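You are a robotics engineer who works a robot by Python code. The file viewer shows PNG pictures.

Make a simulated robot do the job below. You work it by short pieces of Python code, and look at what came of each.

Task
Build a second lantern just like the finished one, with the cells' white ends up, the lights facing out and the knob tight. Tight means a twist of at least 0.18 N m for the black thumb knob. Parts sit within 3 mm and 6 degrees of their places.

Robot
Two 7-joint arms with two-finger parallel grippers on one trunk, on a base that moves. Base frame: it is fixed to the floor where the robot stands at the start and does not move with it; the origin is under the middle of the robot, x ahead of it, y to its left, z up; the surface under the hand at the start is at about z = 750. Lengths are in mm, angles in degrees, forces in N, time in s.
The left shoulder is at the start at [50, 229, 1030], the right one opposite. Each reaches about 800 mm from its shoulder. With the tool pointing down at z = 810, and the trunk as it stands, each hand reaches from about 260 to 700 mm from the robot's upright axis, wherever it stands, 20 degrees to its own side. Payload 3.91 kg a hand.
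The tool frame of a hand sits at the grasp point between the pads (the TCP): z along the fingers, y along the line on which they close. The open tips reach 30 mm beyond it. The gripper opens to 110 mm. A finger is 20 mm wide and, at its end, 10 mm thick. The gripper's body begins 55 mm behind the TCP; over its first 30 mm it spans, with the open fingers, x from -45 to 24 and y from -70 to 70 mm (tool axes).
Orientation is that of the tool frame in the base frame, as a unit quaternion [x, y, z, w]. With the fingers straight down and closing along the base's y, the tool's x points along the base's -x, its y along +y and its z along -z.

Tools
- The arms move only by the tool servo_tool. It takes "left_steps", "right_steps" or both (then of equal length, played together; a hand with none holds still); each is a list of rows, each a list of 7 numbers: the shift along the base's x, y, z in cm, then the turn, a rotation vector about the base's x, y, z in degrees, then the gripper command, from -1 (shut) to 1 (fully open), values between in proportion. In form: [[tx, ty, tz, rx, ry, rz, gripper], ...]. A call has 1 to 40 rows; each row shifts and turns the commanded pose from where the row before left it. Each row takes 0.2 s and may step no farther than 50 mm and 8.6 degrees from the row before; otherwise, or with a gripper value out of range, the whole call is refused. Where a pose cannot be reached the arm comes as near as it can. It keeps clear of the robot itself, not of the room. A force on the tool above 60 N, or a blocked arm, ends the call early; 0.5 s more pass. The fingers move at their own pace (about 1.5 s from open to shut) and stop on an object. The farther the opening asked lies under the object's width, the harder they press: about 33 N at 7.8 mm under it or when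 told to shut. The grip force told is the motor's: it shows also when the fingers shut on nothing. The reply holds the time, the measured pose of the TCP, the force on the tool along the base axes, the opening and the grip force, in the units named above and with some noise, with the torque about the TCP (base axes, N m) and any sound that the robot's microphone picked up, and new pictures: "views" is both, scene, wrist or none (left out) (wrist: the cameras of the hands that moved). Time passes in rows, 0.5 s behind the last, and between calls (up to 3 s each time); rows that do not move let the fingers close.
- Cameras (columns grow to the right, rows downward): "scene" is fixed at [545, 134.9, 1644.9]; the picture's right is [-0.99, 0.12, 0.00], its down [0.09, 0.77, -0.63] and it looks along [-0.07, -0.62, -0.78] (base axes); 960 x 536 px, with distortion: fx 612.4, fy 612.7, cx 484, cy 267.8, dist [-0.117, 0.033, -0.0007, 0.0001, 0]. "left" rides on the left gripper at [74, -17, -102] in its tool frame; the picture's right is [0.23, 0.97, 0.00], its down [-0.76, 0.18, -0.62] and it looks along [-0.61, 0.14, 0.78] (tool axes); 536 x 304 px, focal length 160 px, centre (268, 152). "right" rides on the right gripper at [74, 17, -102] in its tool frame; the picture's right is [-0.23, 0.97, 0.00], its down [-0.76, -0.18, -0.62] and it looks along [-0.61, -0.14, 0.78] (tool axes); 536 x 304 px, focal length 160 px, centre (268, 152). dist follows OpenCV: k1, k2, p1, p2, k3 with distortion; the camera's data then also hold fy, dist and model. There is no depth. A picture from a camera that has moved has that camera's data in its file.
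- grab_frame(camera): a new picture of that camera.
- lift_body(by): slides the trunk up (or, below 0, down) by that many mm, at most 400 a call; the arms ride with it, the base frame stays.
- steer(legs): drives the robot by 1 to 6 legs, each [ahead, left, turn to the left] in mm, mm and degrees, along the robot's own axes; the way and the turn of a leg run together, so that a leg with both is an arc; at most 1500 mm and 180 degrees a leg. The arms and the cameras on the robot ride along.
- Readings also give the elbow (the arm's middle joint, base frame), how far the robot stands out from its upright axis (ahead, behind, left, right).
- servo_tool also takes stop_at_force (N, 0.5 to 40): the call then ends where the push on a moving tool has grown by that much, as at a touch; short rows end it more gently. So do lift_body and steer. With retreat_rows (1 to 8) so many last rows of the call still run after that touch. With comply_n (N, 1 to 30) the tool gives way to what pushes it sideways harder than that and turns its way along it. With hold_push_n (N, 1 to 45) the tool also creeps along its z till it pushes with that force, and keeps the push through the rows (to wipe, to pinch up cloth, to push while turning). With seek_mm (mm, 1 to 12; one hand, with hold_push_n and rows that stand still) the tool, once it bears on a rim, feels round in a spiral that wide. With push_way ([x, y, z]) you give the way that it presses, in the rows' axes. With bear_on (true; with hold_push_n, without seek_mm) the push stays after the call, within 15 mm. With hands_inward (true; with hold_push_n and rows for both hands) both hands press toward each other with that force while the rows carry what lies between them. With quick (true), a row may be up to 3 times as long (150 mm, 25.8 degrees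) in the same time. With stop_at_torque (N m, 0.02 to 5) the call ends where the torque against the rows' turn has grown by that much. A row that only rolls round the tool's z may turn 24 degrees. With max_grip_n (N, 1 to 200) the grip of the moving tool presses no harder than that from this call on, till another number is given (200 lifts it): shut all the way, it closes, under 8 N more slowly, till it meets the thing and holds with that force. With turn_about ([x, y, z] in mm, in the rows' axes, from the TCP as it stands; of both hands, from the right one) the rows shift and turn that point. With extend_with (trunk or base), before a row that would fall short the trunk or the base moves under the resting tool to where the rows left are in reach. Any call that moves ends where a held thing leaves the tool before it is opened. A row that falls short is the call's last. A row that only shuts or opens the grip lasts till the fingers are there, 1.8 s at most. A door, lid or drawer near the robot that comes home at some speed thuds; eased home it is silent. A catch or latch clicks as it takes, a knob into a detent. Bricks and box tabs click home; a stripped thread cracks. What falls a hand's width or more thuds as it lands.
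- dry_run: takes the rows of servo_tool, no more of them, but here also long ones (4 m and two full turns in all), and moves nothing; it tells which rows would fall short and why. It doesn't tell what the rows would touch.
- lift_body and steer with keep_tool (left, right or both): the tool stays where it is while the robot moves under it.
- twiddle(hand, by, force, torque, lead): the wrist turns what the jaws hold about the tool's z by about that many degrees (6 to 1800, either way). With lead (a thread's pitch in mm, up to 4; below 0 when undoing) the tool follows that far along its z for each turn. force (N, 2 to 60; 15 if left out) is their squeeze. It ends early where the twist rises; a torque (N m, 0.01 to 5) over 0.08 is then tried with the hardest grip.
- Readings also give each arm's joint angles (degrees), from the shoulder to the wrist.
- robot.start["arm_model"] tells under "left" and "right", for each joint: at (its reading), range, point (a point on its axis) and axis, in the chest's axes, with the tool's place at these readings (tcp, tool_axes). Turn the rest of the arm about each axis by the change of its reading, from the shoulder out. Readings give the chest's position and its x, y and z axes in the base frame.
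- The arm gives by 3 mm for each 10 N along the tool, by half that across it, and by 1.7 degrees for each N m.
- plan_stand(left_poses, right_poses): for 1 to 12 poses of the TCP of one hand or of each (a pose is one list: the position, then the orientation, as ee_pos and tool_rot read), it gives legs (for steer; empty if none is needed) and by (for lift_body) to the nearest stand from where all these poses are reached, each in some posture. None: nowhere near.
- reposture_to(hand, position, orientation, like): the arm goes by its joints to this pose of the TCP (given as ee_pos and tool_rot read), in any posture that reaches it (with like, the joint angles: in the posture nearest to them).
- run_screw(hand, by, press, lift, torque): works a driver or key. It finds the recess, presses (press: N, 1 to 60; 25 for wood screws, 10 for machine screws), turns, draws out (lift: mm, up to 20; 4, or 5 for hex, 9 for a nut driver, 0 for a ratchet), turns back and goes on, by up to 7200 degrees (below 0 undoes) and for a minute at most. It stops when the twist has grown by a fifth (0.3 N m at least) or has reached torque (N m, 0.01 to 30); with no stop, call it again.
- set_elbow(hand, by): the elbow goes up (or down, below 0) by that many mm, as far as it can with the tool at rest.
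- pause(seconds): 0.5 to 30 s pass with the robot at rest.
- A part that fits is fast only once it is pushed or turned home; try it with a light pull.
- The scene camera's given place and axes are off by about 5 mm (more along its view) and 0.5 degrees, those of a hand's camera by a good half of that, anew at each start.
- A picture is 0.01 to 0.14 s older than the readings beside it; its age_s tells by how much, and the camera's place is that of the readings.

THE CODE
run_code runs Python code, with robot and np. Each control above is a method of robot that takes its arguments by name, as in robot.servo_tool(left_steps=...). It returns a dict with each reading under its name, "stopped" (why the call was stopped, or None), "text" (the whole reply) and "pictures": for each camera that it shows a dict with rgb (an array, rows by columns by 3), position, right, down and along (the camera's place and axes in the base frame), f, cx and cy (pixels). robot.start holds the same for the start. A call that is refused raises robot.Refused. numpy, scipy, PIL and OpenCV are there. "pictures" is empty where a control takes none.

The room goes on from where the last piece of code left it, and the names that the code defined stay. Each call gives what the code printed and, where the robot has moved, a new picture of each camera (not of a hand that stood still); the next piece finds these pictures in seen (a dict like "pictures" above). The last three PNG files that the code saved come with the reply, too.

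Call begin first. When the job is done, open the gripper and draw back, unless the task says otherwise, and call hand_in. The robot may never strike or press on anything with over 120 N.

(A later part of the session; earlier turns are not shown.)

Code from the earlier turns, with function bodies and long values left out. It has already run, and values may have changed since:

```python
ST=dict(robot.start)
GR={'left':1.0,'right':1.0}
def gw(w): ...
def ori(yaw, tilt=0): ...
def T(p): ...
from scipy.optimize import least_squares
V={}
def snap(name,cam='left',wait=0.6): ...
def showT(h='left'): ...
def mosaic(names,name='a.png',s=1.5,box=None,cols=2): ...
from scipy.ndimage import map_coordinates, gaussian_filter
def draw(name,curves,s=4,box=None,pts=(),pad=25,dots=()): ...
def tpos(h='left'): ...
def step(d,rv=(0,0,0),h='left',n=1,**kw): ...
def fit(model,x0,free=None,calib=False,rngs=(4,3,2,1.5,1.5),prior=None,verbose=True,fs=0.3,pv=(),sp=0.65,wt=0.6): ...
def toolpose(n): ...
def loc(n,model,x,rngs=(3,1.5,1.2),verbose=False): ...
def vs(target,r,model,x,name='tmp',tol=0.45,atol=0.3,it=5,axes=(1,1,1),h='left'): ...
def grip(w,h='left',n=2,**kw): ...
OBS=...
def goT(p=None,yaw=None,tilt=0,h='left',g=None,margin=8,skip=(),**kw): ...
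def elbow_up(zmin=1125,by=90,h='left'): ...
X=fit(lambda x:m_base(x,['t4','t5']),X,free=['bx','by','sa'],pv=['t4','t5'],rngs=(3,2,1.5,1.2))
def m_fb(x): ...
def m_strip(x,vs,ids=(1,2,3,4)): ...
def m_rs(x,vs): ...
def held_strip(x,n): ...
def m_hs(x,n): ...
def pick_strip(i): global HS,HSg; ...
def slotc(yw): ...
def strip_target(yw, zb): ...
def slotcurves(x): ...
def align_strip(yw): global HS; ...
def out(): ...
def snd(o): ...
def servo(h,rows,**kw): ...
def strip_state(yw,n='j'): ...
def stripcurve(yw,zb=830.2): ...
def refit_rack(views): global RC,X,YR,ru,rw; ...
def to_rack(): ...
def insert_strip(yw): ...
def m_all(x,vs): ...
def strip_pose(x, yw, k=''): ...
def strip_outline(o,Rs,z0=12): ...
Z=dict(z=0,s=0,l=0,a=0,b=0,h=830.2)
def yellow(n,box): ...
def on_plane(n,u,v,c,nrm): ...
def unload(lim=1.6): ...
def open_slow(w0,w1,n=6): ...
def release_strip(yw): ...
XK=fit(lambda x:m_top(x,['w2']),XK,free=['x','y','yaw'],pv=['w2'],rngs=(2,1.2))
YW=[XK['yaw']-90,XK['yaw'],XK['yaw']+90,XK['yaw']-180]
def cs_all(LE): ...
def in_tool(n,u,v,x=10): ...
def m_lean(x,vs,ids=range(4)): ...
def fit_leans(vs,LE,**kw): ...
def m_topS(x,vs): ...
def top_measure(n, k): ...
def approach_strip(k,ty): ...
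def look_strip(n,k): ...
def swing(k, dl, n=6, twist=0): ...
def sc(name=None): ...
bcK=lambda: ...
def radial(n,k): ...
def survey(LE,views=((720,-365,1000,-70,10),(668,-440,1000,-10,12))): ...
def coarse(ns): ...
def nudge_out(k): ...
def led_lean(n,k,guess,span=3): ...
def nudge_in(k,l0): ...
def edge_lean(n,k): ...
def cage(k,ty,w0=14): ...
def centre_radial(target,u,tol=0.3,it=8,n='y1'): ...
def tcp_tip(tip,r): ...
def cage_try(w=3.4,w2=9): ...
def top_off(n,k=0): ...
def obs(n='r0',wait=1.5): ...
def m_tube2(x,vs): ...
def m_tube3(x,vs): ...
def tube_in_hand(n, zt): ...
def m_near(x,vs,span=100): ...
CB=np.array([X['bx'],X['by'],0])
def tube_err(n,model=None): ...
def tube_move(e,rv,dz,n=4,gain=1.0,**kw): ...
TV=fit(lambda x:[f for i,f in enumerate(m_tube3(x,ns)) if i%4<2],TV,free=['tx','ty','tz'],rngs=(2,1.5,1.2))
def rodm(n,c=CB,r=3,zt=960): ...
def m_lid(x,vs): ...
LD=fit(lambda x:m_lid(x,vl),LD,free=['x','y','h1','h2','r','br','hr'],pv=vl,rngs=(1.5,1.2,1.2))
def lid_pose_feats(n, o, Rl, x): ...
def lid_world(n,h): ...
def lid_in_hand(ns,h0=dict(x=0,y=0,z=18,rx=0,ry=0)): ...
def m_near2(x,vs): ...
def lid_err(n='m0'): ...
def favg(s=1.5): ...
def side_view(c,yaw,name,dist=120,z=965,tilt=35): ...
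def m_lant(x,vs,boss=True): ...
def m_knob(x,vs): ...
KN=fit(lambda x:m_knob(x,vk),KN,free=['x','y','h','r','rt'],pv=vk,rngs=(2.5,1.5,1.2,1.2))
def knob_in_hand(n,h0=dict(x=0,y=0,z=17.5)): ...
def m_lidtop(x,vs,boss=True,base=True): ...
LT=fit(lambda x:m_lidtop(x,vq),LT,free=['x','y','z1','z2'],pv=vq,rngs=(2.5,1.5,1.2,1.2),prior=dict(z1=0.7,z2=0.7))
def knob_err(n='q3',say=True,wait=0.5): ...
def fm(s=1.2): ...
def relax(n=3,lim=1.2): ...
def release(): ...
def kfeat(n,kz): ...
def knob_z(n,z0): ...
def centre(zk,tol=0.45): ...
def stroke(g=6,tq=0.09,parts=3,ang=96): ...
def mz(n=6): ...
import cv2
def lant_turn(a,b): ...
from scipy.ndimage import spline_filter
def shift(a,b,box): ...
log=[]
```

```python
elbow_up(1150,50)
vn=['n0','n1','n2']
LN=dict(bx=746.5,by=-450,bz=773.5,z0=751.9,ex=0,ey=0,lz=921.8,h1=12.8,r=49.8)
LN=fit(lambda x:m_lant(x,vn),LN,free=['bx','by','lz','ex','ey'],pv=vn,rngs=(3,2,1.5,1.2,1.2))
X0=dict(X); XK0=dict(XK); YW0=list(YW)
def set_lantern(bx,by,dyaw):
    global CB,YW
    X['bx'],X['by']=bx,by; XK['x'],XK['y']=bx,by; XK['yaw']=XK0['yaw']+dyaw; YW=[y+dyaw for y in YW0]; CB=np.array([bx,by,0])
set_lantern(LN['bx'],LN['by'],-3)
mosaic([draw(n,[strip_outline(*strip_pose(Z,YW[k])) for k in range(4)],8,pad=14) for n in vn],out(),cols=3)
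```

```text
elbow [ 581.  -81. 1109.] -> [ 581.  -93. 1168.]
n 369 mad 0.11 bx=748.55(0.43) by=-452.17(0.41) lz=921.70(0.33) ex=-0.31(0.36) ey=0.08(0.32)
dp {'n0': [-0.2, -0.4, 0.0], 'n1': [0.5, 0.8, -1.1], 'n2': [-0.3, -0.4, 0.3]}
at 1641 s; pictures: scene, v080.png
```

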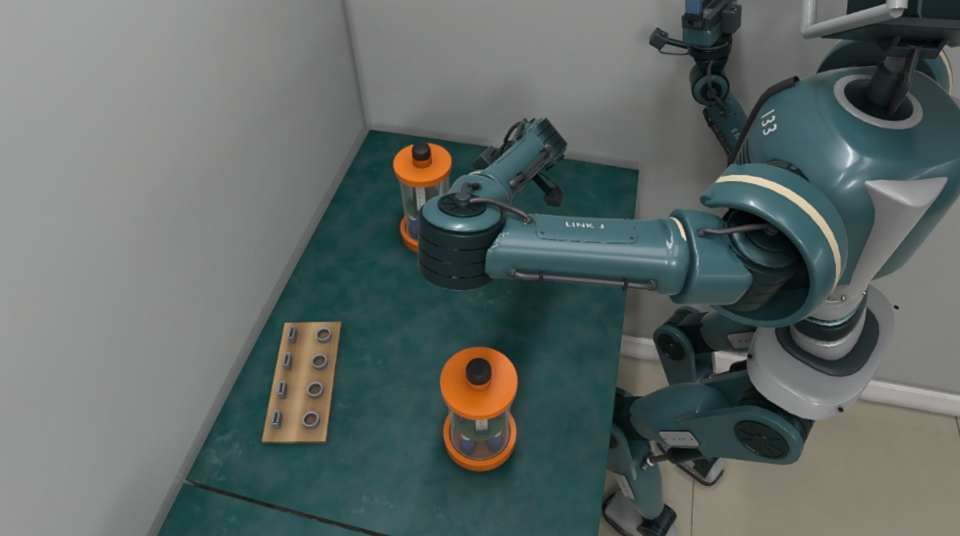

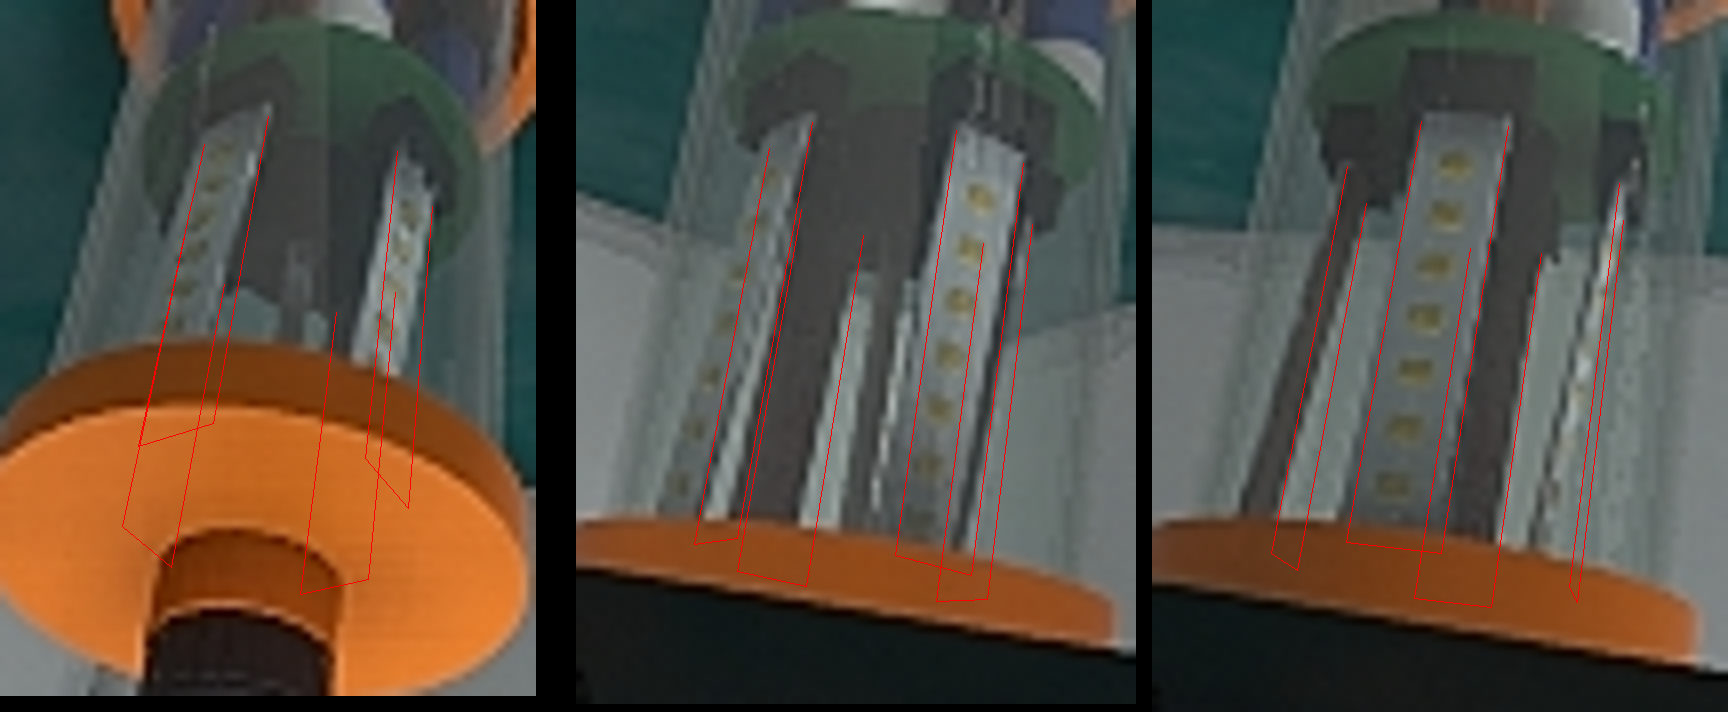

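```python
goT([650,-410,1020],-20,10,g=gw(42))
def refit_top(z=1020,yaws=(-20,85),knob=True):
    global LT
    vq=[]
    for i,y in enumerate(yaws):
        goT([CB[0],CB[1],z],y,0,g=gw(42),skip=('rod',),say=False); snap('q%d'%i); vq.append('q%d'%i)
    def m(x):
        X['bx'],X['by']=x['bx'],x['by']; return m_lidtop(x,vq,boss=False)
    x=dict(LT,bx=X['bx'],by=X['by'],x=X['bx'],y=X['by'])
    x=fit(m,x,free=['x','y','bx','by'],pv=vq,rngs=(2.5,1.5,1.2,1.2)); X['bx'],X['by']=x['bx'],x['by']; LT.update(x=x['x'],y=x['y']); return x
set_lantern(747,-450.5,-3)
x=refit_top(yaws=(-100,-10,85)); set_lantern(x['bx'],x['by'],-3)
for k_,rr_,zz_ in (('rod',3,961),('base',55,774),('tube',51,937),('boss',17,968)): OBS[k_]=(CB[0],CB[1],rr_,zz_)
goT([CB[0],CB[1],1000],85,0,g=gw(42),skip=('rod','boss'))
e,rv,b=knob_err(); step([e[0],e[1],953-b[2]],n=4,stop_at_force=3); e,rv,b=knob_err()
print(knob_z('q3',950),knob_in_hand('q3',dict(x=0,y=0,z=b[2]-950+17.1))[0])
```

```text
left T [ 651.15 -408.02 1016.9 ] yaw -20.0 tilt 9.9 roll -0.4 F [ 0.5  0.7 -0.2] M [0.03 0.01 0.  ] w 42.1 gf 0.2 el [ 577.  -98. 1208.] q [ 107.   44. -101.  101.   93.  -84.   66.] 
  (clear 22 boss)
  (clear 22 boss)
  (clear 22 boss)
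n 337 mad 0.18 x=748.38(0.38) y=-451.35(0.39) bx=748.67(0.41) by=-450.71(0.40)
dp {'q0': [0.7, 0.2, -0.4], 'q1': [-0.7, 0.2, 0.0], 'q2': [0.0, -0.4, -0.1]}
left T [ 748.44 -450.76 1000.  ] yaw 85.0 tilt -0.2 roll -0.0 F [-0.12 -0.25 -1.  ] M [0.01 0.   0.03] w 42.1 gf 0.0 el [ 582. -203. 1204.] q [ 103.   25. -108.   58.  107.  -86.  145.] 
yaw 85 bottom z 967.2 err [-0.02  0.41] tilt fix [0.14 0.04] F [-0.5 -0.3  0.6]
yaw 85 bottom z 951.9 err [-0.17 -0.55] tilt fix [0.17 0.03] F [ 0.3 -0.2 -0.3]
n 44 mad 0.19 x=0.02(0.33) y=0.64(0.20) z=19.30(0.55)
950.2331399503073 {'x': np.float64(0.01679405124107737), 'y': np.float64(0.6354466505713309), 'z': np.float64(19.30188448240499)}
at 1657 s; pictures: scene, left
```

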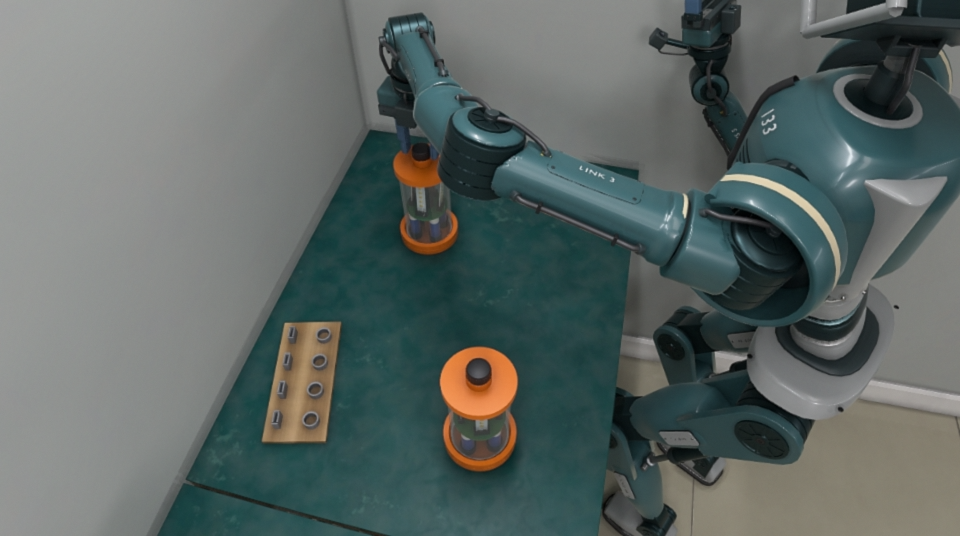

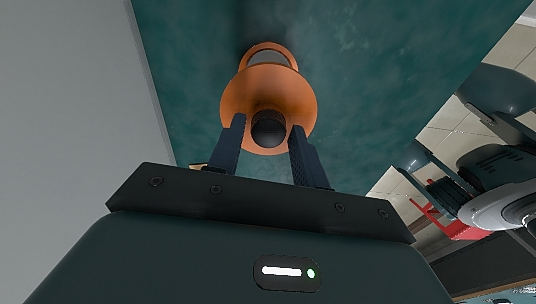

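```python
def hardgrip():
    GR['left']=gw(36); servo('left',[[0,0,0,0,0,0,GR['left']]]*2,max_grip_n=5); GR['left']=-1.0; servo('left',[[0,0,0,0,0,0,-1]]*8,max_grip_n=5)
    relax(); servo('left',[[0,0,0,0,0,0,-1]]*4,max_grip_n=14); servo('left',[[0,0,0,0,0,0,-1]]*5,max_grip_n=200)
def push(f):
    for i in range(8):
        F,M=fm(0.8)
        if abs(F[2]-f)<2: break
        d=np.clip((f-F[2])*0.3,-2.5,2.5); d=np.sign(d)*max(abs(d),1)
        step([np.clip(F[0]*0.1,-0.4,0.4),np.clip(F[1]*0.1,-0.4,0.4),-d],n=5)
    print('push',F,M)
centre(951.5); hardgrip(); push(13); snap('S4','scene',wait=0)
def small_turn(a,f):
    F=T(ST['left_ft_force']); o_=step([0,0,-0.3 if F[2]<f-1 else 0],[0,0,a],n=max(2,int(abs(a)))); m0=ST['left_moment'][2]
    e,rv,b=knob_err(say=False); m1=ST['left_moment'][2]; F=T(ST['left_mean force']); snap('S6','scene',wait=0)
    ring=shift('S4','S6',(402,238,456,256)); cell=shift('S4','S6',(428,218,442,238))
    print('Mz',m0,m1,'F',np.round(F,1),'w',ST['left_grip_width'],'z %.1f'%b[2],'ring',np.round(ring,2),'base turn %.1f'%np.degrees((cell-ring)[0]/0.56/21),o_['stopped']); return m0,b[2]
log=[]
for i in range(14):
    print(-4*(i+1),end=' '); m0,z=small_turn(-4,13); log.append(m0)
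    if z<948.8 or (len(log)>1 and min(log[-2:])>=0.27): break
```

```text
centred [ 0.08 -0.35] z 951.8 tilt [0.1  0.02] in 3
push [-0.7  3.5 12. ] [0.06 0.11 0.02]
-4 Mz 0.26 0.2 F [ 0.9  1.1 11.7] w 29.8 z 951.6 ring [-0.07 -0.02] base turn 0.3 None
-8 Mz 0.24 0.19 F [-0.1  1.2 13.1] w 29.8 z 951.6 ring [-0.05 -0.01] base turn 0.1 None
-12 Mz 0.28 0.23 F [-0.4  1.8 12.5] w 29.8 z 951.5 ring [-0.02 -0.  ] base turn -0.0 None
-16 Mz 0.25 0.21 F [ 0.3 -0.6 12.1] w 30.4 z 951.4 ring [-0.04 -0.04] base turn -0.1 None
-20 Mz 0.32 0.26 F [-0.4  1.8 13.4] w 30.4 z 951.3 ring [-0.01  0.01] base turn -0.2 None
-24 Mz 0.33 0.22 F [-1.7 -0.5 11.6] w 30.4 z 951.1 ring [-0.  0.] base turn -0.4 None
at 1685 s; pictures: scene, left
```

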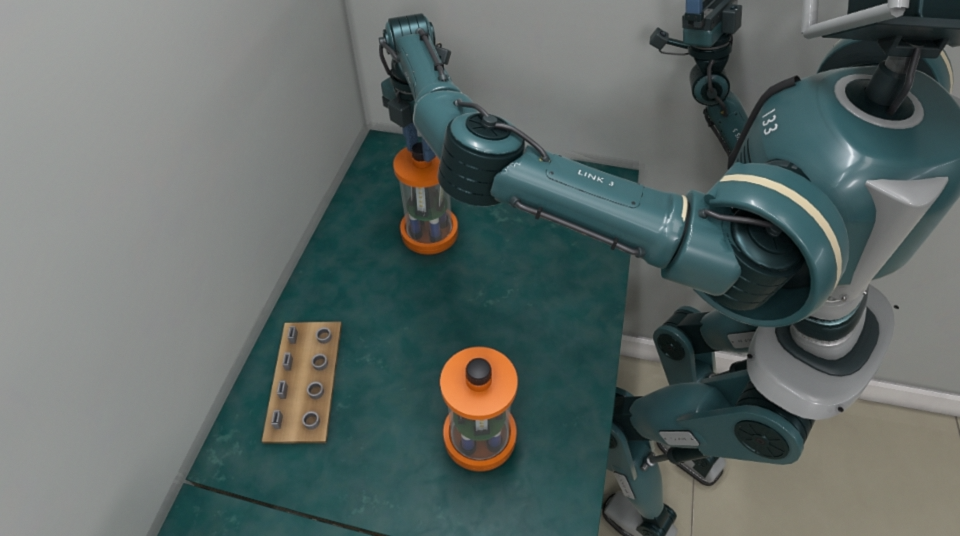

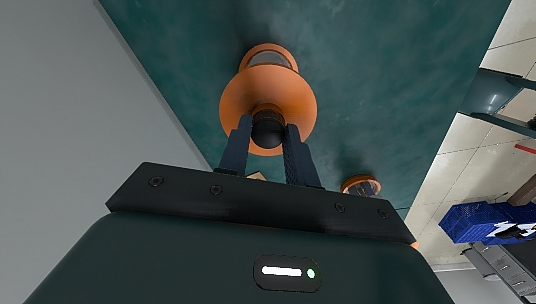

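```python
def unpush():
    for i in range(8):
        F,M=fm(0.8)
        if F[2]<1.8: break
        step([np.clip(F[0]*0.08,-0.4,0.4),np.clip(F[1]*0.08,-0.4,0.4),min(2.5,max(1,F[2]*0.22))],n=5)
    servo('left',[[0,0,0,0,0,0,-1]]*3,max_grip_n=8)
unpush(); release()
step([0,0,0],[0,0,-262],n=16)
centre(951.5); hardgrip(); push(13); snap('S4','scene',wait=0)
tot=0
for a in (5,10,15,20,20,20,20,20):
    tot+=a; print(tot,end=' '); m0,z=small_turn(a,13)
unpush(); servo('left',[[0,0,0,0,0,0,-1]]*3,max_grip_n=6); showT()
```

```text
centred [ 0.11 -0.71] z 951.5 tilt [-0.17  0.16] in 6
push [-0.4  3.5 11.6] [0.06 0.01 0.02]
5 Mz -0.31 -0.24 F [-2.   0.6 13.3] w 30.1 z 951.6 ring [ 0.01 -0.01] base turn -0.0 None
15 Mz -0.22 -0.19 F [ 0.1  1.1 12.4] w 30.1 z 951.6 ring [-0.04 -0.01] base turn 0.4 None
30 Mz -0.19 -0.12 F [ 0.1  1.1 12.1] w 30.1 z 951.6 ring [-0.08 -0.04] base turn 0.7 None
50 Mz -0.13 -0.11 F [ 0.4  1.9 13. ] w 30.1 z 951.3 ring [ 0.01 -0.  ] base turn 0.5 None
70 Mz -0.02 -0.06 F [ 0.6  1.5 13.7] w 30.1 z 951.2 ring [-0.01 -0.03] base turn 0.6 None
90 Mz 0.01 -0.04 F [ 0.2  2.2 12.6] w 30.1 z 951.2 ring [ 0.05 -0.04] base turn 0.5 None
110 Mz -0.04 -0.03 F [2.2 1.6 9.8] w 29.9 z 951.3 ring [ 0.01 -0.08] base turn 0.5 None
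130 Mz -0.03 -0.02 F [-3.2  2.  12.2] w 29.9 z 951.3 ring [ 0.04 -0.1 ] base turn 0.5 None
left T [ 749.01 -450.25  983.6 ] yaw -71.2 tilt -0.2 roll 0.1 F [ 0.69  0.45 -0.1 ] M [ 0.02  0.01 -0.01] w 30.8 gf 6.5 el [ 588. -197. 1177.] q [ 98.  26. -99.  59.  99. -89. -10.]
at 1766 s; pictures: scene, left
```

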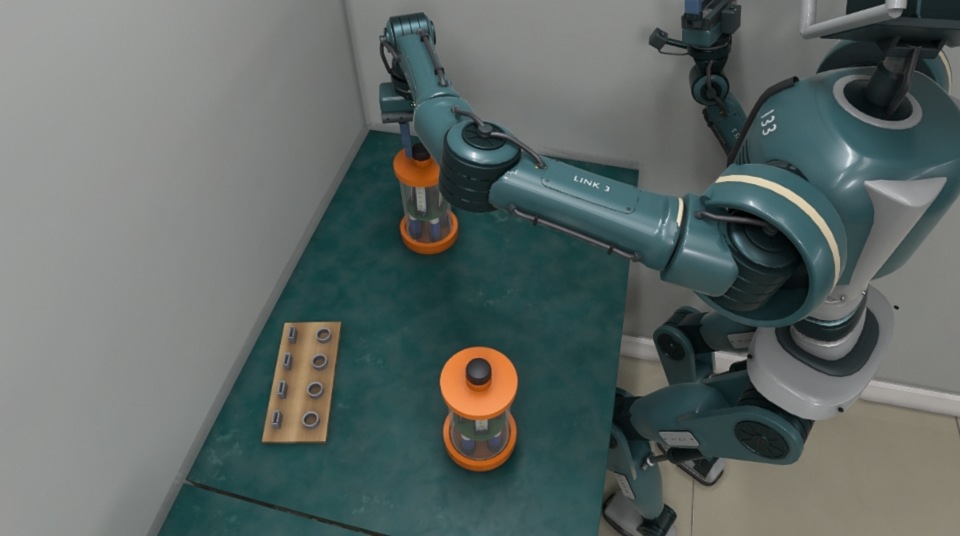

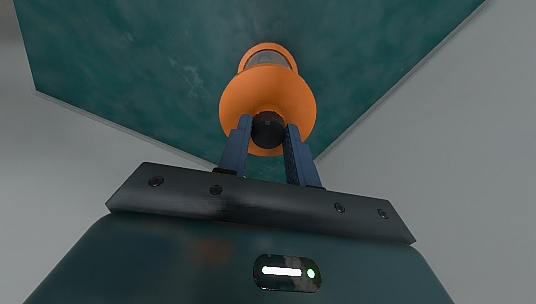

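```python
UND=130
for i in range(4):
    try:
        o_=step([0,0,0],[0,0,39],n=6,comply_n=1); UND+=39
        F=T(ST['left_ft_force']); e,rv,b=knob_err(); print('   ',np.round(F,1),o_['stopped'],fm(0.8))
    except robot.Refused as ex: print(ex); break
print(o_['text'][:1500]); showT()
```

```text
yaw -32 bottom z 951.4 err [0.12 0.27] tilt fix [-0.24 -0.32] F [-0.2  0.9  0.1]
    [-0.   0.3 -0.2] None (array([ 0.1, -0. , -0.1]), array([-0.05, -0.01,  0.04]))
yaw 7 bottom z 951.4 err [-0.    0.21] tilt fix [ 0.09 -0.25] F [-1.8 -1.   0.3]
    [-3.2 -0.2  0.4] None (array([-2.6, -0.3,  0.2]), array([-0.  ,  0.04, -0.01]))
yaw 46 bottom z 951.6 err [0.12 0.04] tilt fix [ 0.25 -0.06] F [ 0.6 -0.2  2.1]
    [ 0.1 -0.2  3.1] None (array([ 0.6, -0.4,  2.5]), array([-0.  ,  0.03,  0.04]))
yaw 85 bottom z 951.7 err [ 0.24 -0.05] tilt fix [0.2  0.11] F [ 0.1 -0.7 -0.2]
    [ 0.3 -0.2  0.7] None (array([ 0.1, -0. , -0.1]), array([0.01, 0.  , 0.04]))
time_s: 1776.4
left_ee_pos: [558.0, -672.6, 984.0]
left_tool_rot: [-0.542, 0.84, -0.002, -0.002]
left_ft_force: [0.2, -0.3, 0.7]
left_moment: [-0.02, 0.0, -0.03]
left_grip_width: 30.8
left_grasp_force: 6.9
left_joint angles: [95.8, 26.9, -95.1, 59.2, 95.8, -90.2, 146.6]
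left_elbow: [492.2, -378.6, 1170.6]
right_ee_pos: [102.1, -721.2, 1235.8]
right_tool_rot: [0.048, 0.12, -0.37, 0.92]
right_ft_force: [0.2, -0.5, 0.2]
right_moment: [0.02, 0.02, 0.0]
right_grip_width: 110.0
right_grasp_force: 0.0
right_joint angles: [5.2, 5.7, -16.7, 136.7, -158.0, -26.8, 151.2]
right_elbow: [-119.6, -598.7, 839.6]
left joints allow a turn about the tool's z of: [310.0, -20.0]
trunk travel left (down, up): [-363.0, 140.0]
robot x, y, heading: [7.1, -353.7, -48.9]
stands out: [670.0, 295.0, 415.0, 312.0]
chest position: [5.8, -357.1, 1142.3]
chest axes: [[0.657, -0.7539, 0.0], [0.7539, 0.657, 0.0], [0.0, 0.0, 1.0]]
stops so far: 2
left T [ 748.94 -450.37  984.  ] yaw 84.8 tilt -0.3 roll -0.1 F [ 0.2  -0.88  0.1 ] M [0.01 0.   0.04] w 30.8 gf 7.3 el [ 590. -195. 1171.] q [ 96.  27. -95.  59.  96. -90. 147.]
at 1778 s; pictures: scene, left
```

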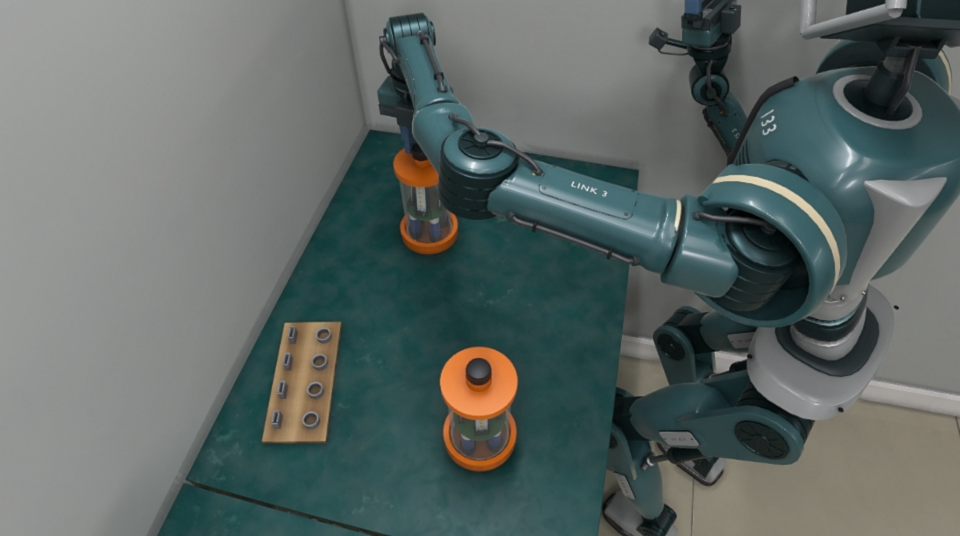

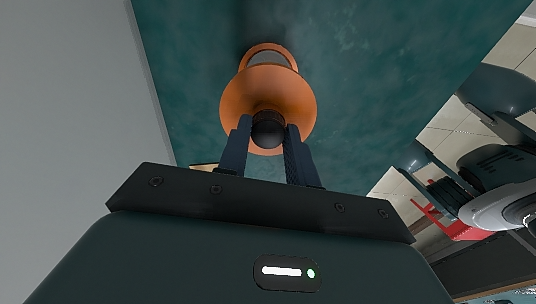

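```python
KZ=[950.6]
def softgrip(g=6):
    GR['left']=gw(36); servo('left',[[0,0,0,0,0,0,GR['left']]]*2,max_grip_n=g); GR['left']=-1.0; servo('left',[[0,0,0,0,0,0,-1]]*8,max_grip_n=g)
for s in range(4):
    release(); step([0,0,0],[0,0,-288],n=18); e,rv,b=knob_err(say=False); KZ.append(knob_z('q3',KZ[-1]+0.8)); print('knob bottom',np.round(KZ,2))
    centre(KZ[-1]); softgrip()
    for i in range(3):
        o_=step([0,0,0],[0,0,96],n=16,comply_n=1); UND+=96; print('   ',np.round(T(ST['left_ft_force']),1),o_['stopped'],end='')
    print(); e,rv,b=knob_err()
print(UND)
```

```text
knob bottom [950.6  951.26]
  centred [0.43 0.02] z 951.4 tilt [-0.14  0.21] in 3
    [0.4 1.3 0.3] None    [ 0.5 -0.  -0.8] None    [0.1 0.4 0.9] None
yaw 85 bottom z 952.3 err [ 0.24 -0.21] tilt fix [0.26 0.05] F [ 0.5 -0.2  0.7]
knob bottom [950.6  951.26 952.31]
  centred [ 0.09 -0.08] z 952.2 tilt [0.05 0.25] in 3
    [-0.1  0.5 -0.5] None    [-2.9  0.3  0.2] None    [ 0.  -1.3  0.2] None
yaw 85 bottom z 953.2 err [0.24 0.25] tilt fix [ 0.06 -0.21] F [-0.4 -0.8 -0.3]
knob bottom [950.6  951.26 952.31 952.73]
  centred [0.49 0.18] z 953.8 tilt [-0.24 -0.06] in 6
    [-0.1  0.1  1.2] None    [ 0.8 -0.7 -0.2] None    [-0.7  0.5 -0.6] None
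yaw 85 bottom z 955.4 err [0.27 0.03] tilt fix [0.06 0.03] F [-1.1  0.5  0.4]
knob bottom [950.6  951.26 952.31 952.73 953.5 ]
  centred [0.1  0.02] z 953.9 tilt [-0.26  0.15] in 2
    [-0.1  0.9  0.2] None    [-1.2 -0.2 -0.3] None    [ 2.3 -2.5  0.2] None
yaw 85 bottom z 955.1 err [0.29 0.27] tilt fix [0.36 0.34] F [ 1.1 -2.5  1.8]
1438
at 1889 s; pictures: scene, left
```

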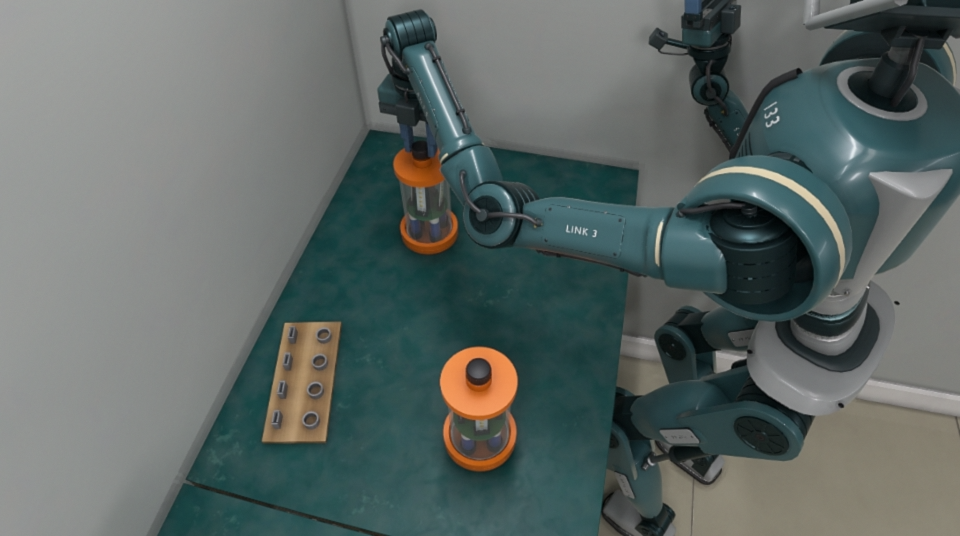

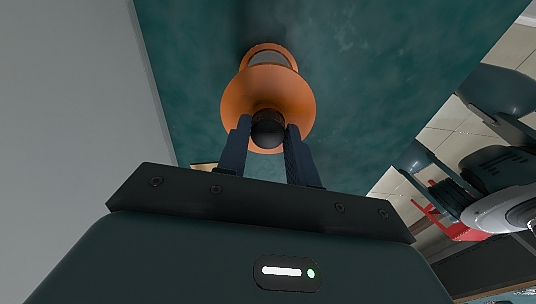

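```python
showT(); release(); elbow_up(1200,by=100); showT()
step([0,0,0],[0,0,-200],n=14); e,rv,b=knob_err(); KZ.append(knob_z('q3',KZ[-1]+0.8)); print('knob bottom',np.round(KZ,2))
centre(KZ[-1],tol=0.35); softgrip(12); print(relax())
for i in range(3):
    F,M=fm(0.8); step([np.clip(F[0]*0.1,-0.4,0.4),np.clip(F[1]*0.1,-0.4,0.4),0.5],[0,0,60],n=10); UND+=60; e,rv,b=knob_err()
o_=step([0,0,5],n=8,stop_at_force=4); print(o_['stopped']); e,rv,b=knob_err(); print(fm())
```

```text
left T [ 749.11 -450.85  988.7 ] yaw 84.8 tilt -0.3 roll -0.3 F [ 1.08 -2.48  1.8 ] M [-0.01  0.03 -0.02] w 31.8 gf 7.0 el [ 565. -242. 1061.] q [  69.   15.  -34.   60.   42. -116.  137.] 
  elbow [ 565. -242. 1061.] -> [ 593. -195. 1159.]
left T [ 748.16 -450.86  988.1 ] yaw 84.8 tilt -0.2 roll -0.4 F [0.44 0.26 0.9 ] M [-0.    0.04  0.  ] w 41.7 gf 0.0 el [ 593. -195. 1159.] q [ 90.  27. -86.  59.  88. -93. 147.] 
yaw -115 bottom z 954.6 err [0.37 0.58] tilt fix [-0.09 -0.3 ] F [0.9 0.7 0.1]
knob bottom [950.6  951.26 952.31 952.73 953.5  954.23]
  centred [ 0.89 -0.14] z 953.8 tilt [-0.21 -0.13] in 6
[-0.   0.  -0.2]
yaw -55 bottom z 953.8 err [-0.15  0.17] tilt fix [-0.03 -0.28] F [-1.1 -0.3  0.7]
yaw 5 bottom z 955.2 err [-0.29  0.03] tilt fix [0.37 0.1 ] F [-0.6 -0.  -0.2]
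yaw 65 bottom z 956.4 err [-0.02 -0.65] tilt fix [0.3  0.16] F [-0.4 -0.4 -0.4]
None
yaw 64 bottom z 960.6 err [-0.08 -0.63] tilt fix [0.24 0.29] F [ 0.1 -0.4  0. ]
(array([ 0. , -0.2,  0. ]), array([-0.02,  0.03, -0.04]))
at 1926 s; pictures: scene, left
```

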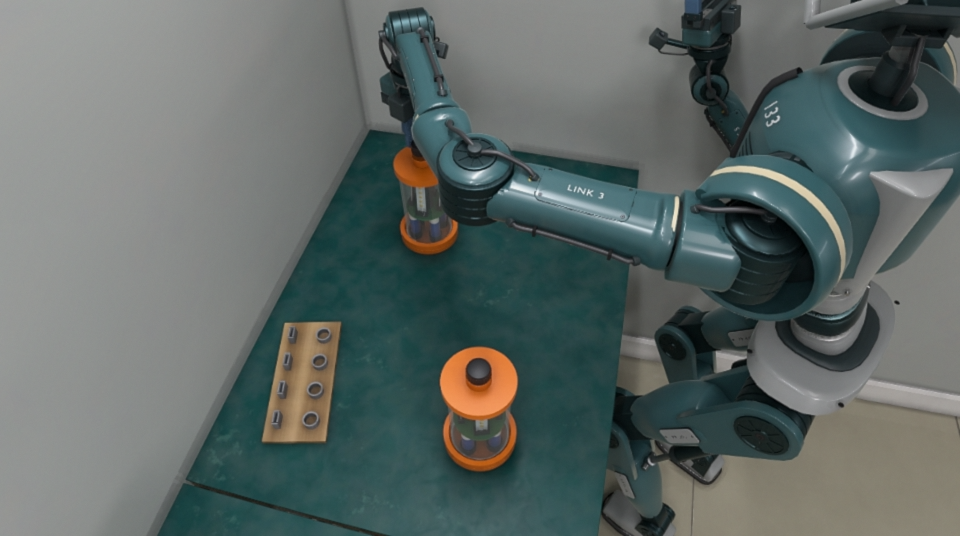

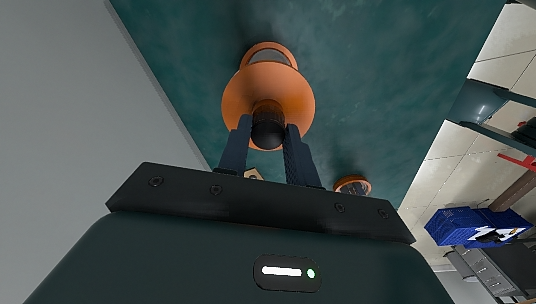

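```python
step([0,0,45],n=6); snap('k7'); KH,F=knob_in_hand('k7',dict(x=0,y=0,z=17)); print(ST['chest position'])
goT([690,-260,1035],0,0); elbow_up(1180,60)
goT([690,-260,800],0,0); 
o_=step([0,0,790-tpos()[2]],n=4,stop_at_force=2.5); o_=step([0,0,-10],n=12,stop_at_force=2.5); print(o_['stopped']); showT()
servo('left',[[0,0,0,0,0,0,-1]]*2,max_grip_n=3); grip(50,n=8); KN.update(x=tpos()[0],y=tpos()[1])
step([0,0,40],n=5); snap('k8'); KN=fit(lambda x:m_knob(x,['k8']),KN,free=['x','y'],rngs=(3,1.5,1.2)); grip(50,n=1,max_grip_n=200)
goT([690,-270,1020],-30,0); goT([CB[0],CB[1],1015],-60,0,skip=('rod','boss')); elbow_up(1180,60)
vs([LT['x'],LT['y'],1010],ori(-60,0),lambda x,v:m_lidtop(x,v,base=False),LT,'q3',tol=0.8,atol=0.3,it=4,axes=(1,1,0))
```

```text
n 42 mad 0.20 x=-0.05(0.34) y=0.29(0.24) z=16.88(0.53)
[7.4, -357.8, 1147.5]
left T [ 689.32 -261.04 1034.7 ] yaw -0.0 tilt 0.1 roll 0.2 F [-0.19 -0.07 -0.5 ] M [-0.01 -0.   -0.01] w 30.7 gf 10.2 el [ 547.   -6. 1154.] q [  94.   63.  -80.   98.   94. -104.   65.] 
  elbow [ 547.   -6. 1154.] -> [ 537.   -1. 1215.]
  (clear 18 table)
left T [ 688.32 -255.46  800.8 ] yaw 0.1 tilt 0.1 roll -0.1 F [ 0.06  0.44 -0.7 ] M [-0.02  0.03 -0.03] w 30.7 gf 10.0 el [ 563.  -29. 1141.] q [  94.   58. -124.   95.   90.  -60.   66.] 
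stopped in row 11 (left hand): the force on the tool changed by as much as was asked; the commanded pose now lies on the row's line, as far along as the tool got
left T [ 689.32 -258.92  784.4 ] yaw 0.1 tilt 0.1 roll -0.1 F [-0.02 -0.54 -0.9 ] M [ 0.04  0.01 -0.03] w 30.7 gf 9.5 el [ 567.  -36. 1131.] q [  92.   56. -123.   92.   90.  -58.   65.] stopped in row 11 (left hand): the force on the tool changed by as much as was asked; the commanded pose now lies on the row's line, as far along as the tool got
left T [ 689.79 -258.76  784.3 ] yaw 0.1 tilt 0.1 roll -0.1 F [-0.91 -0.42 -0.2 ] M [-0.01  0.01 -0.02] w 50.0 gf 0.0 el [ 567.  -36. 1131.] q [  92.   56. -123.   92.   90.  -58.   65.] 
n 67 mad 0.12 x=690.41(0.11) y=-260.25(0.15)
left T [ 691.6  -259.08  821.8 ] yaw 0.1 tilt 0.1 roll -0.1 F [-0.04  0.41  0.4 ] M [ 0.03 -0.01  0.01] w 50.0 gf 0.1 el [ 559.  -23. 1148.] q [  96.   59. -121.   96.   90.  -63.   65.] 
left T [ 687.87 -268.12 1020.6 ] yaw -30.2 tilt -0.0 roll -0.3 F [-0.92  0.21  0.1 ] M [-0.02 -0.02  0.  ] w 50.0 gf 0.1 el [ 542.   -5. 1207.] q [ 117.   62. -112.   99.  103.  -90.   34.] 
left T [ 748.09 -452.47 1014.7 ] yaw -60.1 tilt 0.2 roll 0.1 F [0.95 0.01 0.6 ] M [-0.    0.01 -0.01] w 50.0 gf 0.1 el [ 585. -199. 1204.] q [ 104.   25. -106.   58.  106.  -89.    0.] 
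  vs [-0.88  0.59 -0.  ] [0.03 0.3  0.16] dp [0.49 0.87 0.49]
  vs [-1.    0.49 -0.  ] [ 0.16 -0.1   0.11] dp [ 0.84  0.56 -0.59]
  vs [ 0.16  0.05 -0.  ] [-0.33 -0.21 -0.44] dp [0.19 0.89 0.33]
  vs [-0.16  0.63 -0.  ] [ 0.2  -0.2   0.07] dp [-0.21  1.41 -0.23]
at 1950 s; pictures: scene, left
```

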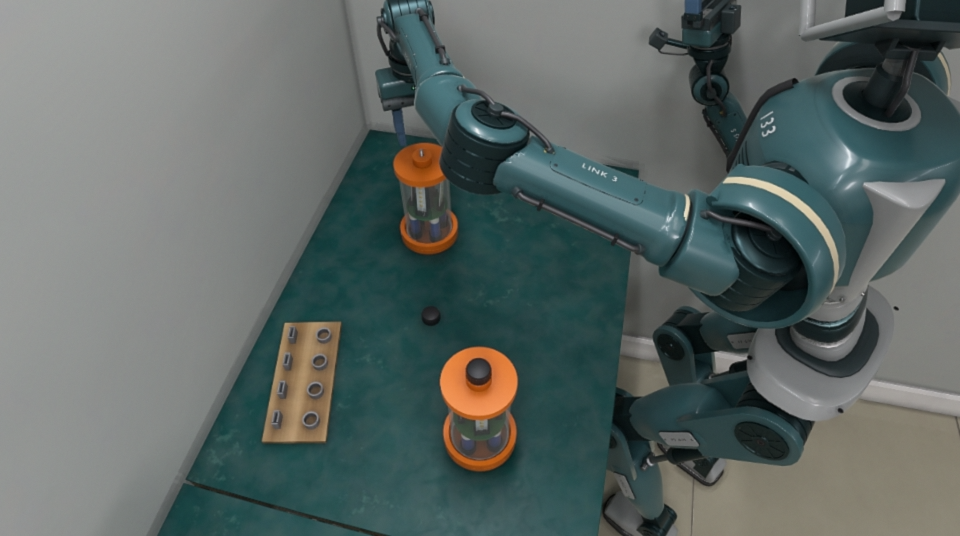

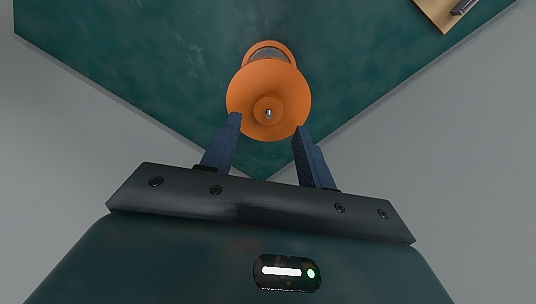

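```python
step([0,0,968-toolpose('q3')[0][2]],n=8,stop_at_force=3); assert not ST['stopped']
p,r=vs([LT['x'],LT['y'],967.5],ori(-60,0),lambda x,v:m_lidtop(x,v,base=False),LT,'q3',tol=0.6,atol=0.6,it=4,axes=(1,1,0)); print(p)
grip(39,n=3); grip(0,n=8,max_grip_n=6); print(relax()); grip(0,n=3,max_grip_n=20)
for i in range(5):
    F,M=fm(0.6); o_=step([np.clip(F[0]*0.1,-0.4,0.4),np.clip(F[1]*0.1,-0.4,0.4),9],n=6,stop_at_force=5); print(F,o_['stopped'])
    assert not o_['stopped']
step([0,0,25],n=3); snap('l8'); LH=lid_in_hand(['l8']); showT()
```

```text
vs [-1.15 -1.3  -0.  ] [ 0.12 -0.15  0.05] dp [ 0.71 -0.21  0.36]
  vs [-0.41  0.01 -0.  ] [ 0.13 -0.14  0.05] dp [0.01 0.74 1.42]
[ 748.79 -451.36  968.5 ]
left T [ 748.13 -451.08  966.8 ] yaw -60.0 tilt 0.0 roll 0.2 F [0.15 0.48 0.  ] M [ 0.01 -0.01  0.02] w 39.0 gf 0.1 el [ 587. -197. 1185.] q [ 101.   26. -108.   59.  105.  -84.    1.] 
left T [ 748.07 -451.21  966.8 ] yaw -60.0 tilt 0.0 roll 0.2 F [0.47 0.48 0.5 ] M [-0.02  0.03  0.  ] w 33.5 gf 6.8 el [ 587. -197. 1185.] q [ 101.   26. -108.   59.  105.  -84.    1.] 
[0.2 0.1 0.1]
left T [ 748.07 -451.21  966.8 ] yaw -60.0 tilt 0.0 roll 0.2 F [ 0.03 -0.09  0.3 ] M [ 0.04 -0.03  0.  ] w 32.7 gf 18.6 el [ 587. -197. 1185.] q [ 101.   26. -108.   59.  105.  -84.    1.] 
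[-0.1  0.1  0.1] None
[-1.5  2.1 -1.3] None
[-0.5  2.8 -0.8] None
[-0.1  1.4 -0.9] None
[ 0.1  0.3 -0.7] None
n 93 mad 0.21 x=0.71(0.18) y=-0.06(0.15) z=18.06(0.27) rx=0.03(0.37) ry=-0.14(0.34)
left T [ 746.35 -452.66 1036.9 ] yaw -60.0 tilt 0.0 roll 0.2 F [ 0.26 -0.44 -0.1 ] M [-0.03  0.02 -0.02] w 32.7 gf 18.3 el [ 577. -202. 1218.] q [ 106.   24. -106.   56.  107.  -91.   -0.]
at 1971 s; pictures: scene, left
```

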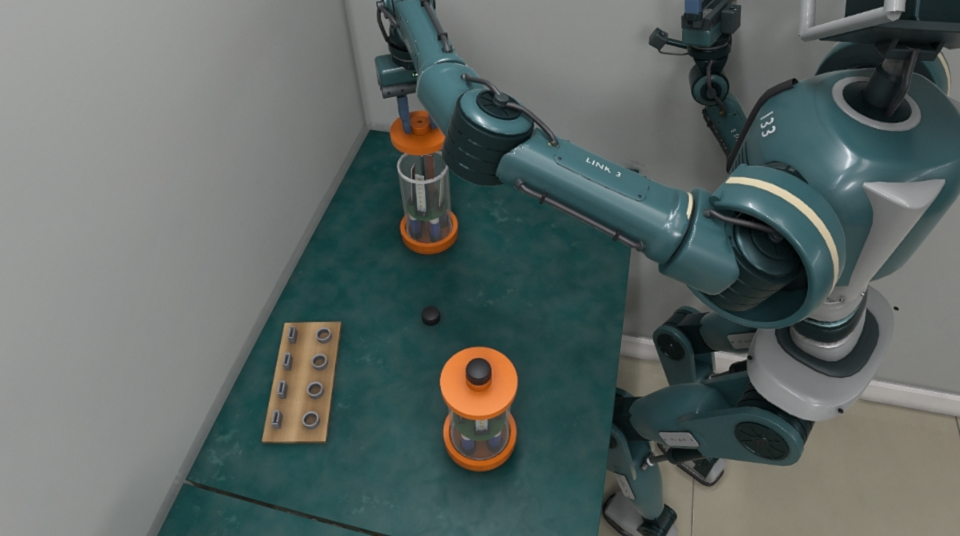

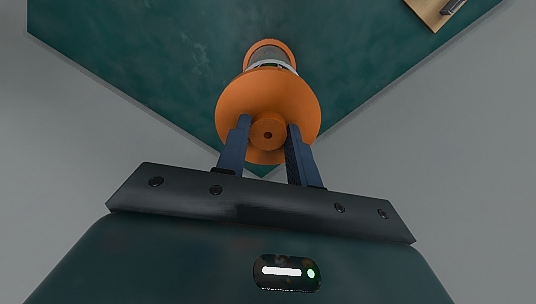

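```python
OBS.pop('boss',None); OBS['tube']=(CB[0],CB[1],45,931)
goT([560,-340,1037],-60,0); goT([540,-320,815],-60,0)
o_=step([0,0,801-tpos()[2]],n=4,stop_at_force=3); o_=step([0,0,-9],n=12,stop_at_force=2.5); print(o_['stopped']); showT()
servo('left',[[0,0,0,0,0,0,-1]]*2,max_grip_n=3); grip(56,n=8); LD.update(x=tpos()[0],y=tpos()[1])
step([0,0,35],n=5); snap('l5'); LD=fit(lambda x:m_lid(x,['l5']),LD,free=['x','y'],rngs=(3,1.5,1.2)); grip(110,n=2,max_grip_n=200)
goT([570,-350,1020],-60,0); goT([CB[0],CB[1],1005],-60,0,skip=('rod',)); elbow_up(1170,50)
snap('z0'); loc('z0',lambda x:m_near(x,['z0']),X)
TV.update(tx=CB[0],ty=CB[1],tz=930.2)
mtop=lambda x,v:[f for i,f in enumerate(m_tube3(x,v)) if i%4<2]
TV=fit(lambda x:mtop(x,['z0']),TV,free=['tx','ty'],rngs=(2.5,1.5,1.2)); print(TV['tx']-CB[0],TV['ty']-CB[1])
mosaic([draw('z0',[strip_outline(*strip_pose(Z,YW[k])) for k in range(4)],8,pad=24)],out())
```

```text
left T [ 561.11 -336.67 1038.2 ] yaw -60.0 tilt 0.0 roll 0.0 F [ 0.83 -0.56 -0.4 ] M [ 0.02  0.01 -0.04] w 32.7 gf 18.3 el [ 550.  -35. 1229.] q [ 120.   55. -107.  120.  108.  -89.   32.] 
left T [ 541.89 -320.83  812.2 ] yaw -60.1 tilt 0.0 roll 0.2 F [ 0.35 -0.09 -1.  ] M [ 0.02 -0.02  0.03] w 32.7 gf 18.0 el [ 572.  -58. 1142.] q [  94.   52. -122.  121.   76.  -64.   41.] 
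stopped in row 12 (left hand): the force on the tool changed by as much as was asked; the commanded pose now lies on the row's line, as far along as the tool got
left T [ 539.8  -322.41  796.5 ] yaw -60.1 tilt 0.0 roll 0.2 F [ 0.23 -0.66  0.3 ] M [-0.04 -0.01 -0.01] w 32.7 gf 18.2 el [ 575.  -63. 1133.] q [  91.   51. -124.  120.   73.  -62.   42.] stopped in row 12 (left hand): the force on the tool changed by as much as was asked; the commanded pose now lies on the row's line, as far along as the tool got
left T [ 539.89 -322.38  796.5 ] yaw -60.1 tilt 0.0 roll 0.2 F [ 0.85 -0.02 -0.1 ] M [-0.   -0.02  0.01] w 56.2 gf 0.1 el [ 574.  -61. 1133.] q [  91.   51. -124.  120.   73.  -62.   42.] 
n 109 mad 0.17 x=539.06(0.11) y=-323.79(0.10)
left T [ 539.75 -321.68  830.7 ] yaw -60.1 tilt 0.0 roll 0.2 F [ 0.04 -0.41  0.6 ] M [-0.02 -0.01  0.  ] w 110.0 gf 0.2 el [ 576.  -49. 1150.] q [  95.   53. -121.  123.   77.  -66.   41.] 
left T [ 571.17 -351.47 1018.9 ] yaw -60.1 tilt 0.0 roll 0.0 F [0.81 0.71 0.  ] M [-0.01  0.03  0.  ] w 110.0 gf 0.0 el [ 560.  -52. 1224.] q [ 116.   52. -107.  117.  105.  -86.   31.] 
left T [ 748.93 -451.23 1006.5 ] yaw -60.1 tilt 0.1 roll -0.1 F [-0.19 -0.07  0.  ] M [-0.    0.03  0.01] w 110.0 gf 0.1 el [ 584. -199. 1201.] q [ 103.   25. -106.   58.  106.  -88.    0.] 
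n 59 mad 0.17 tx=748.08(0.14) ty=-450.58(0.15)
-0.5901955863904504 0.13802820970528273
at 1990 s; pictures: scene, left, v081.png
```

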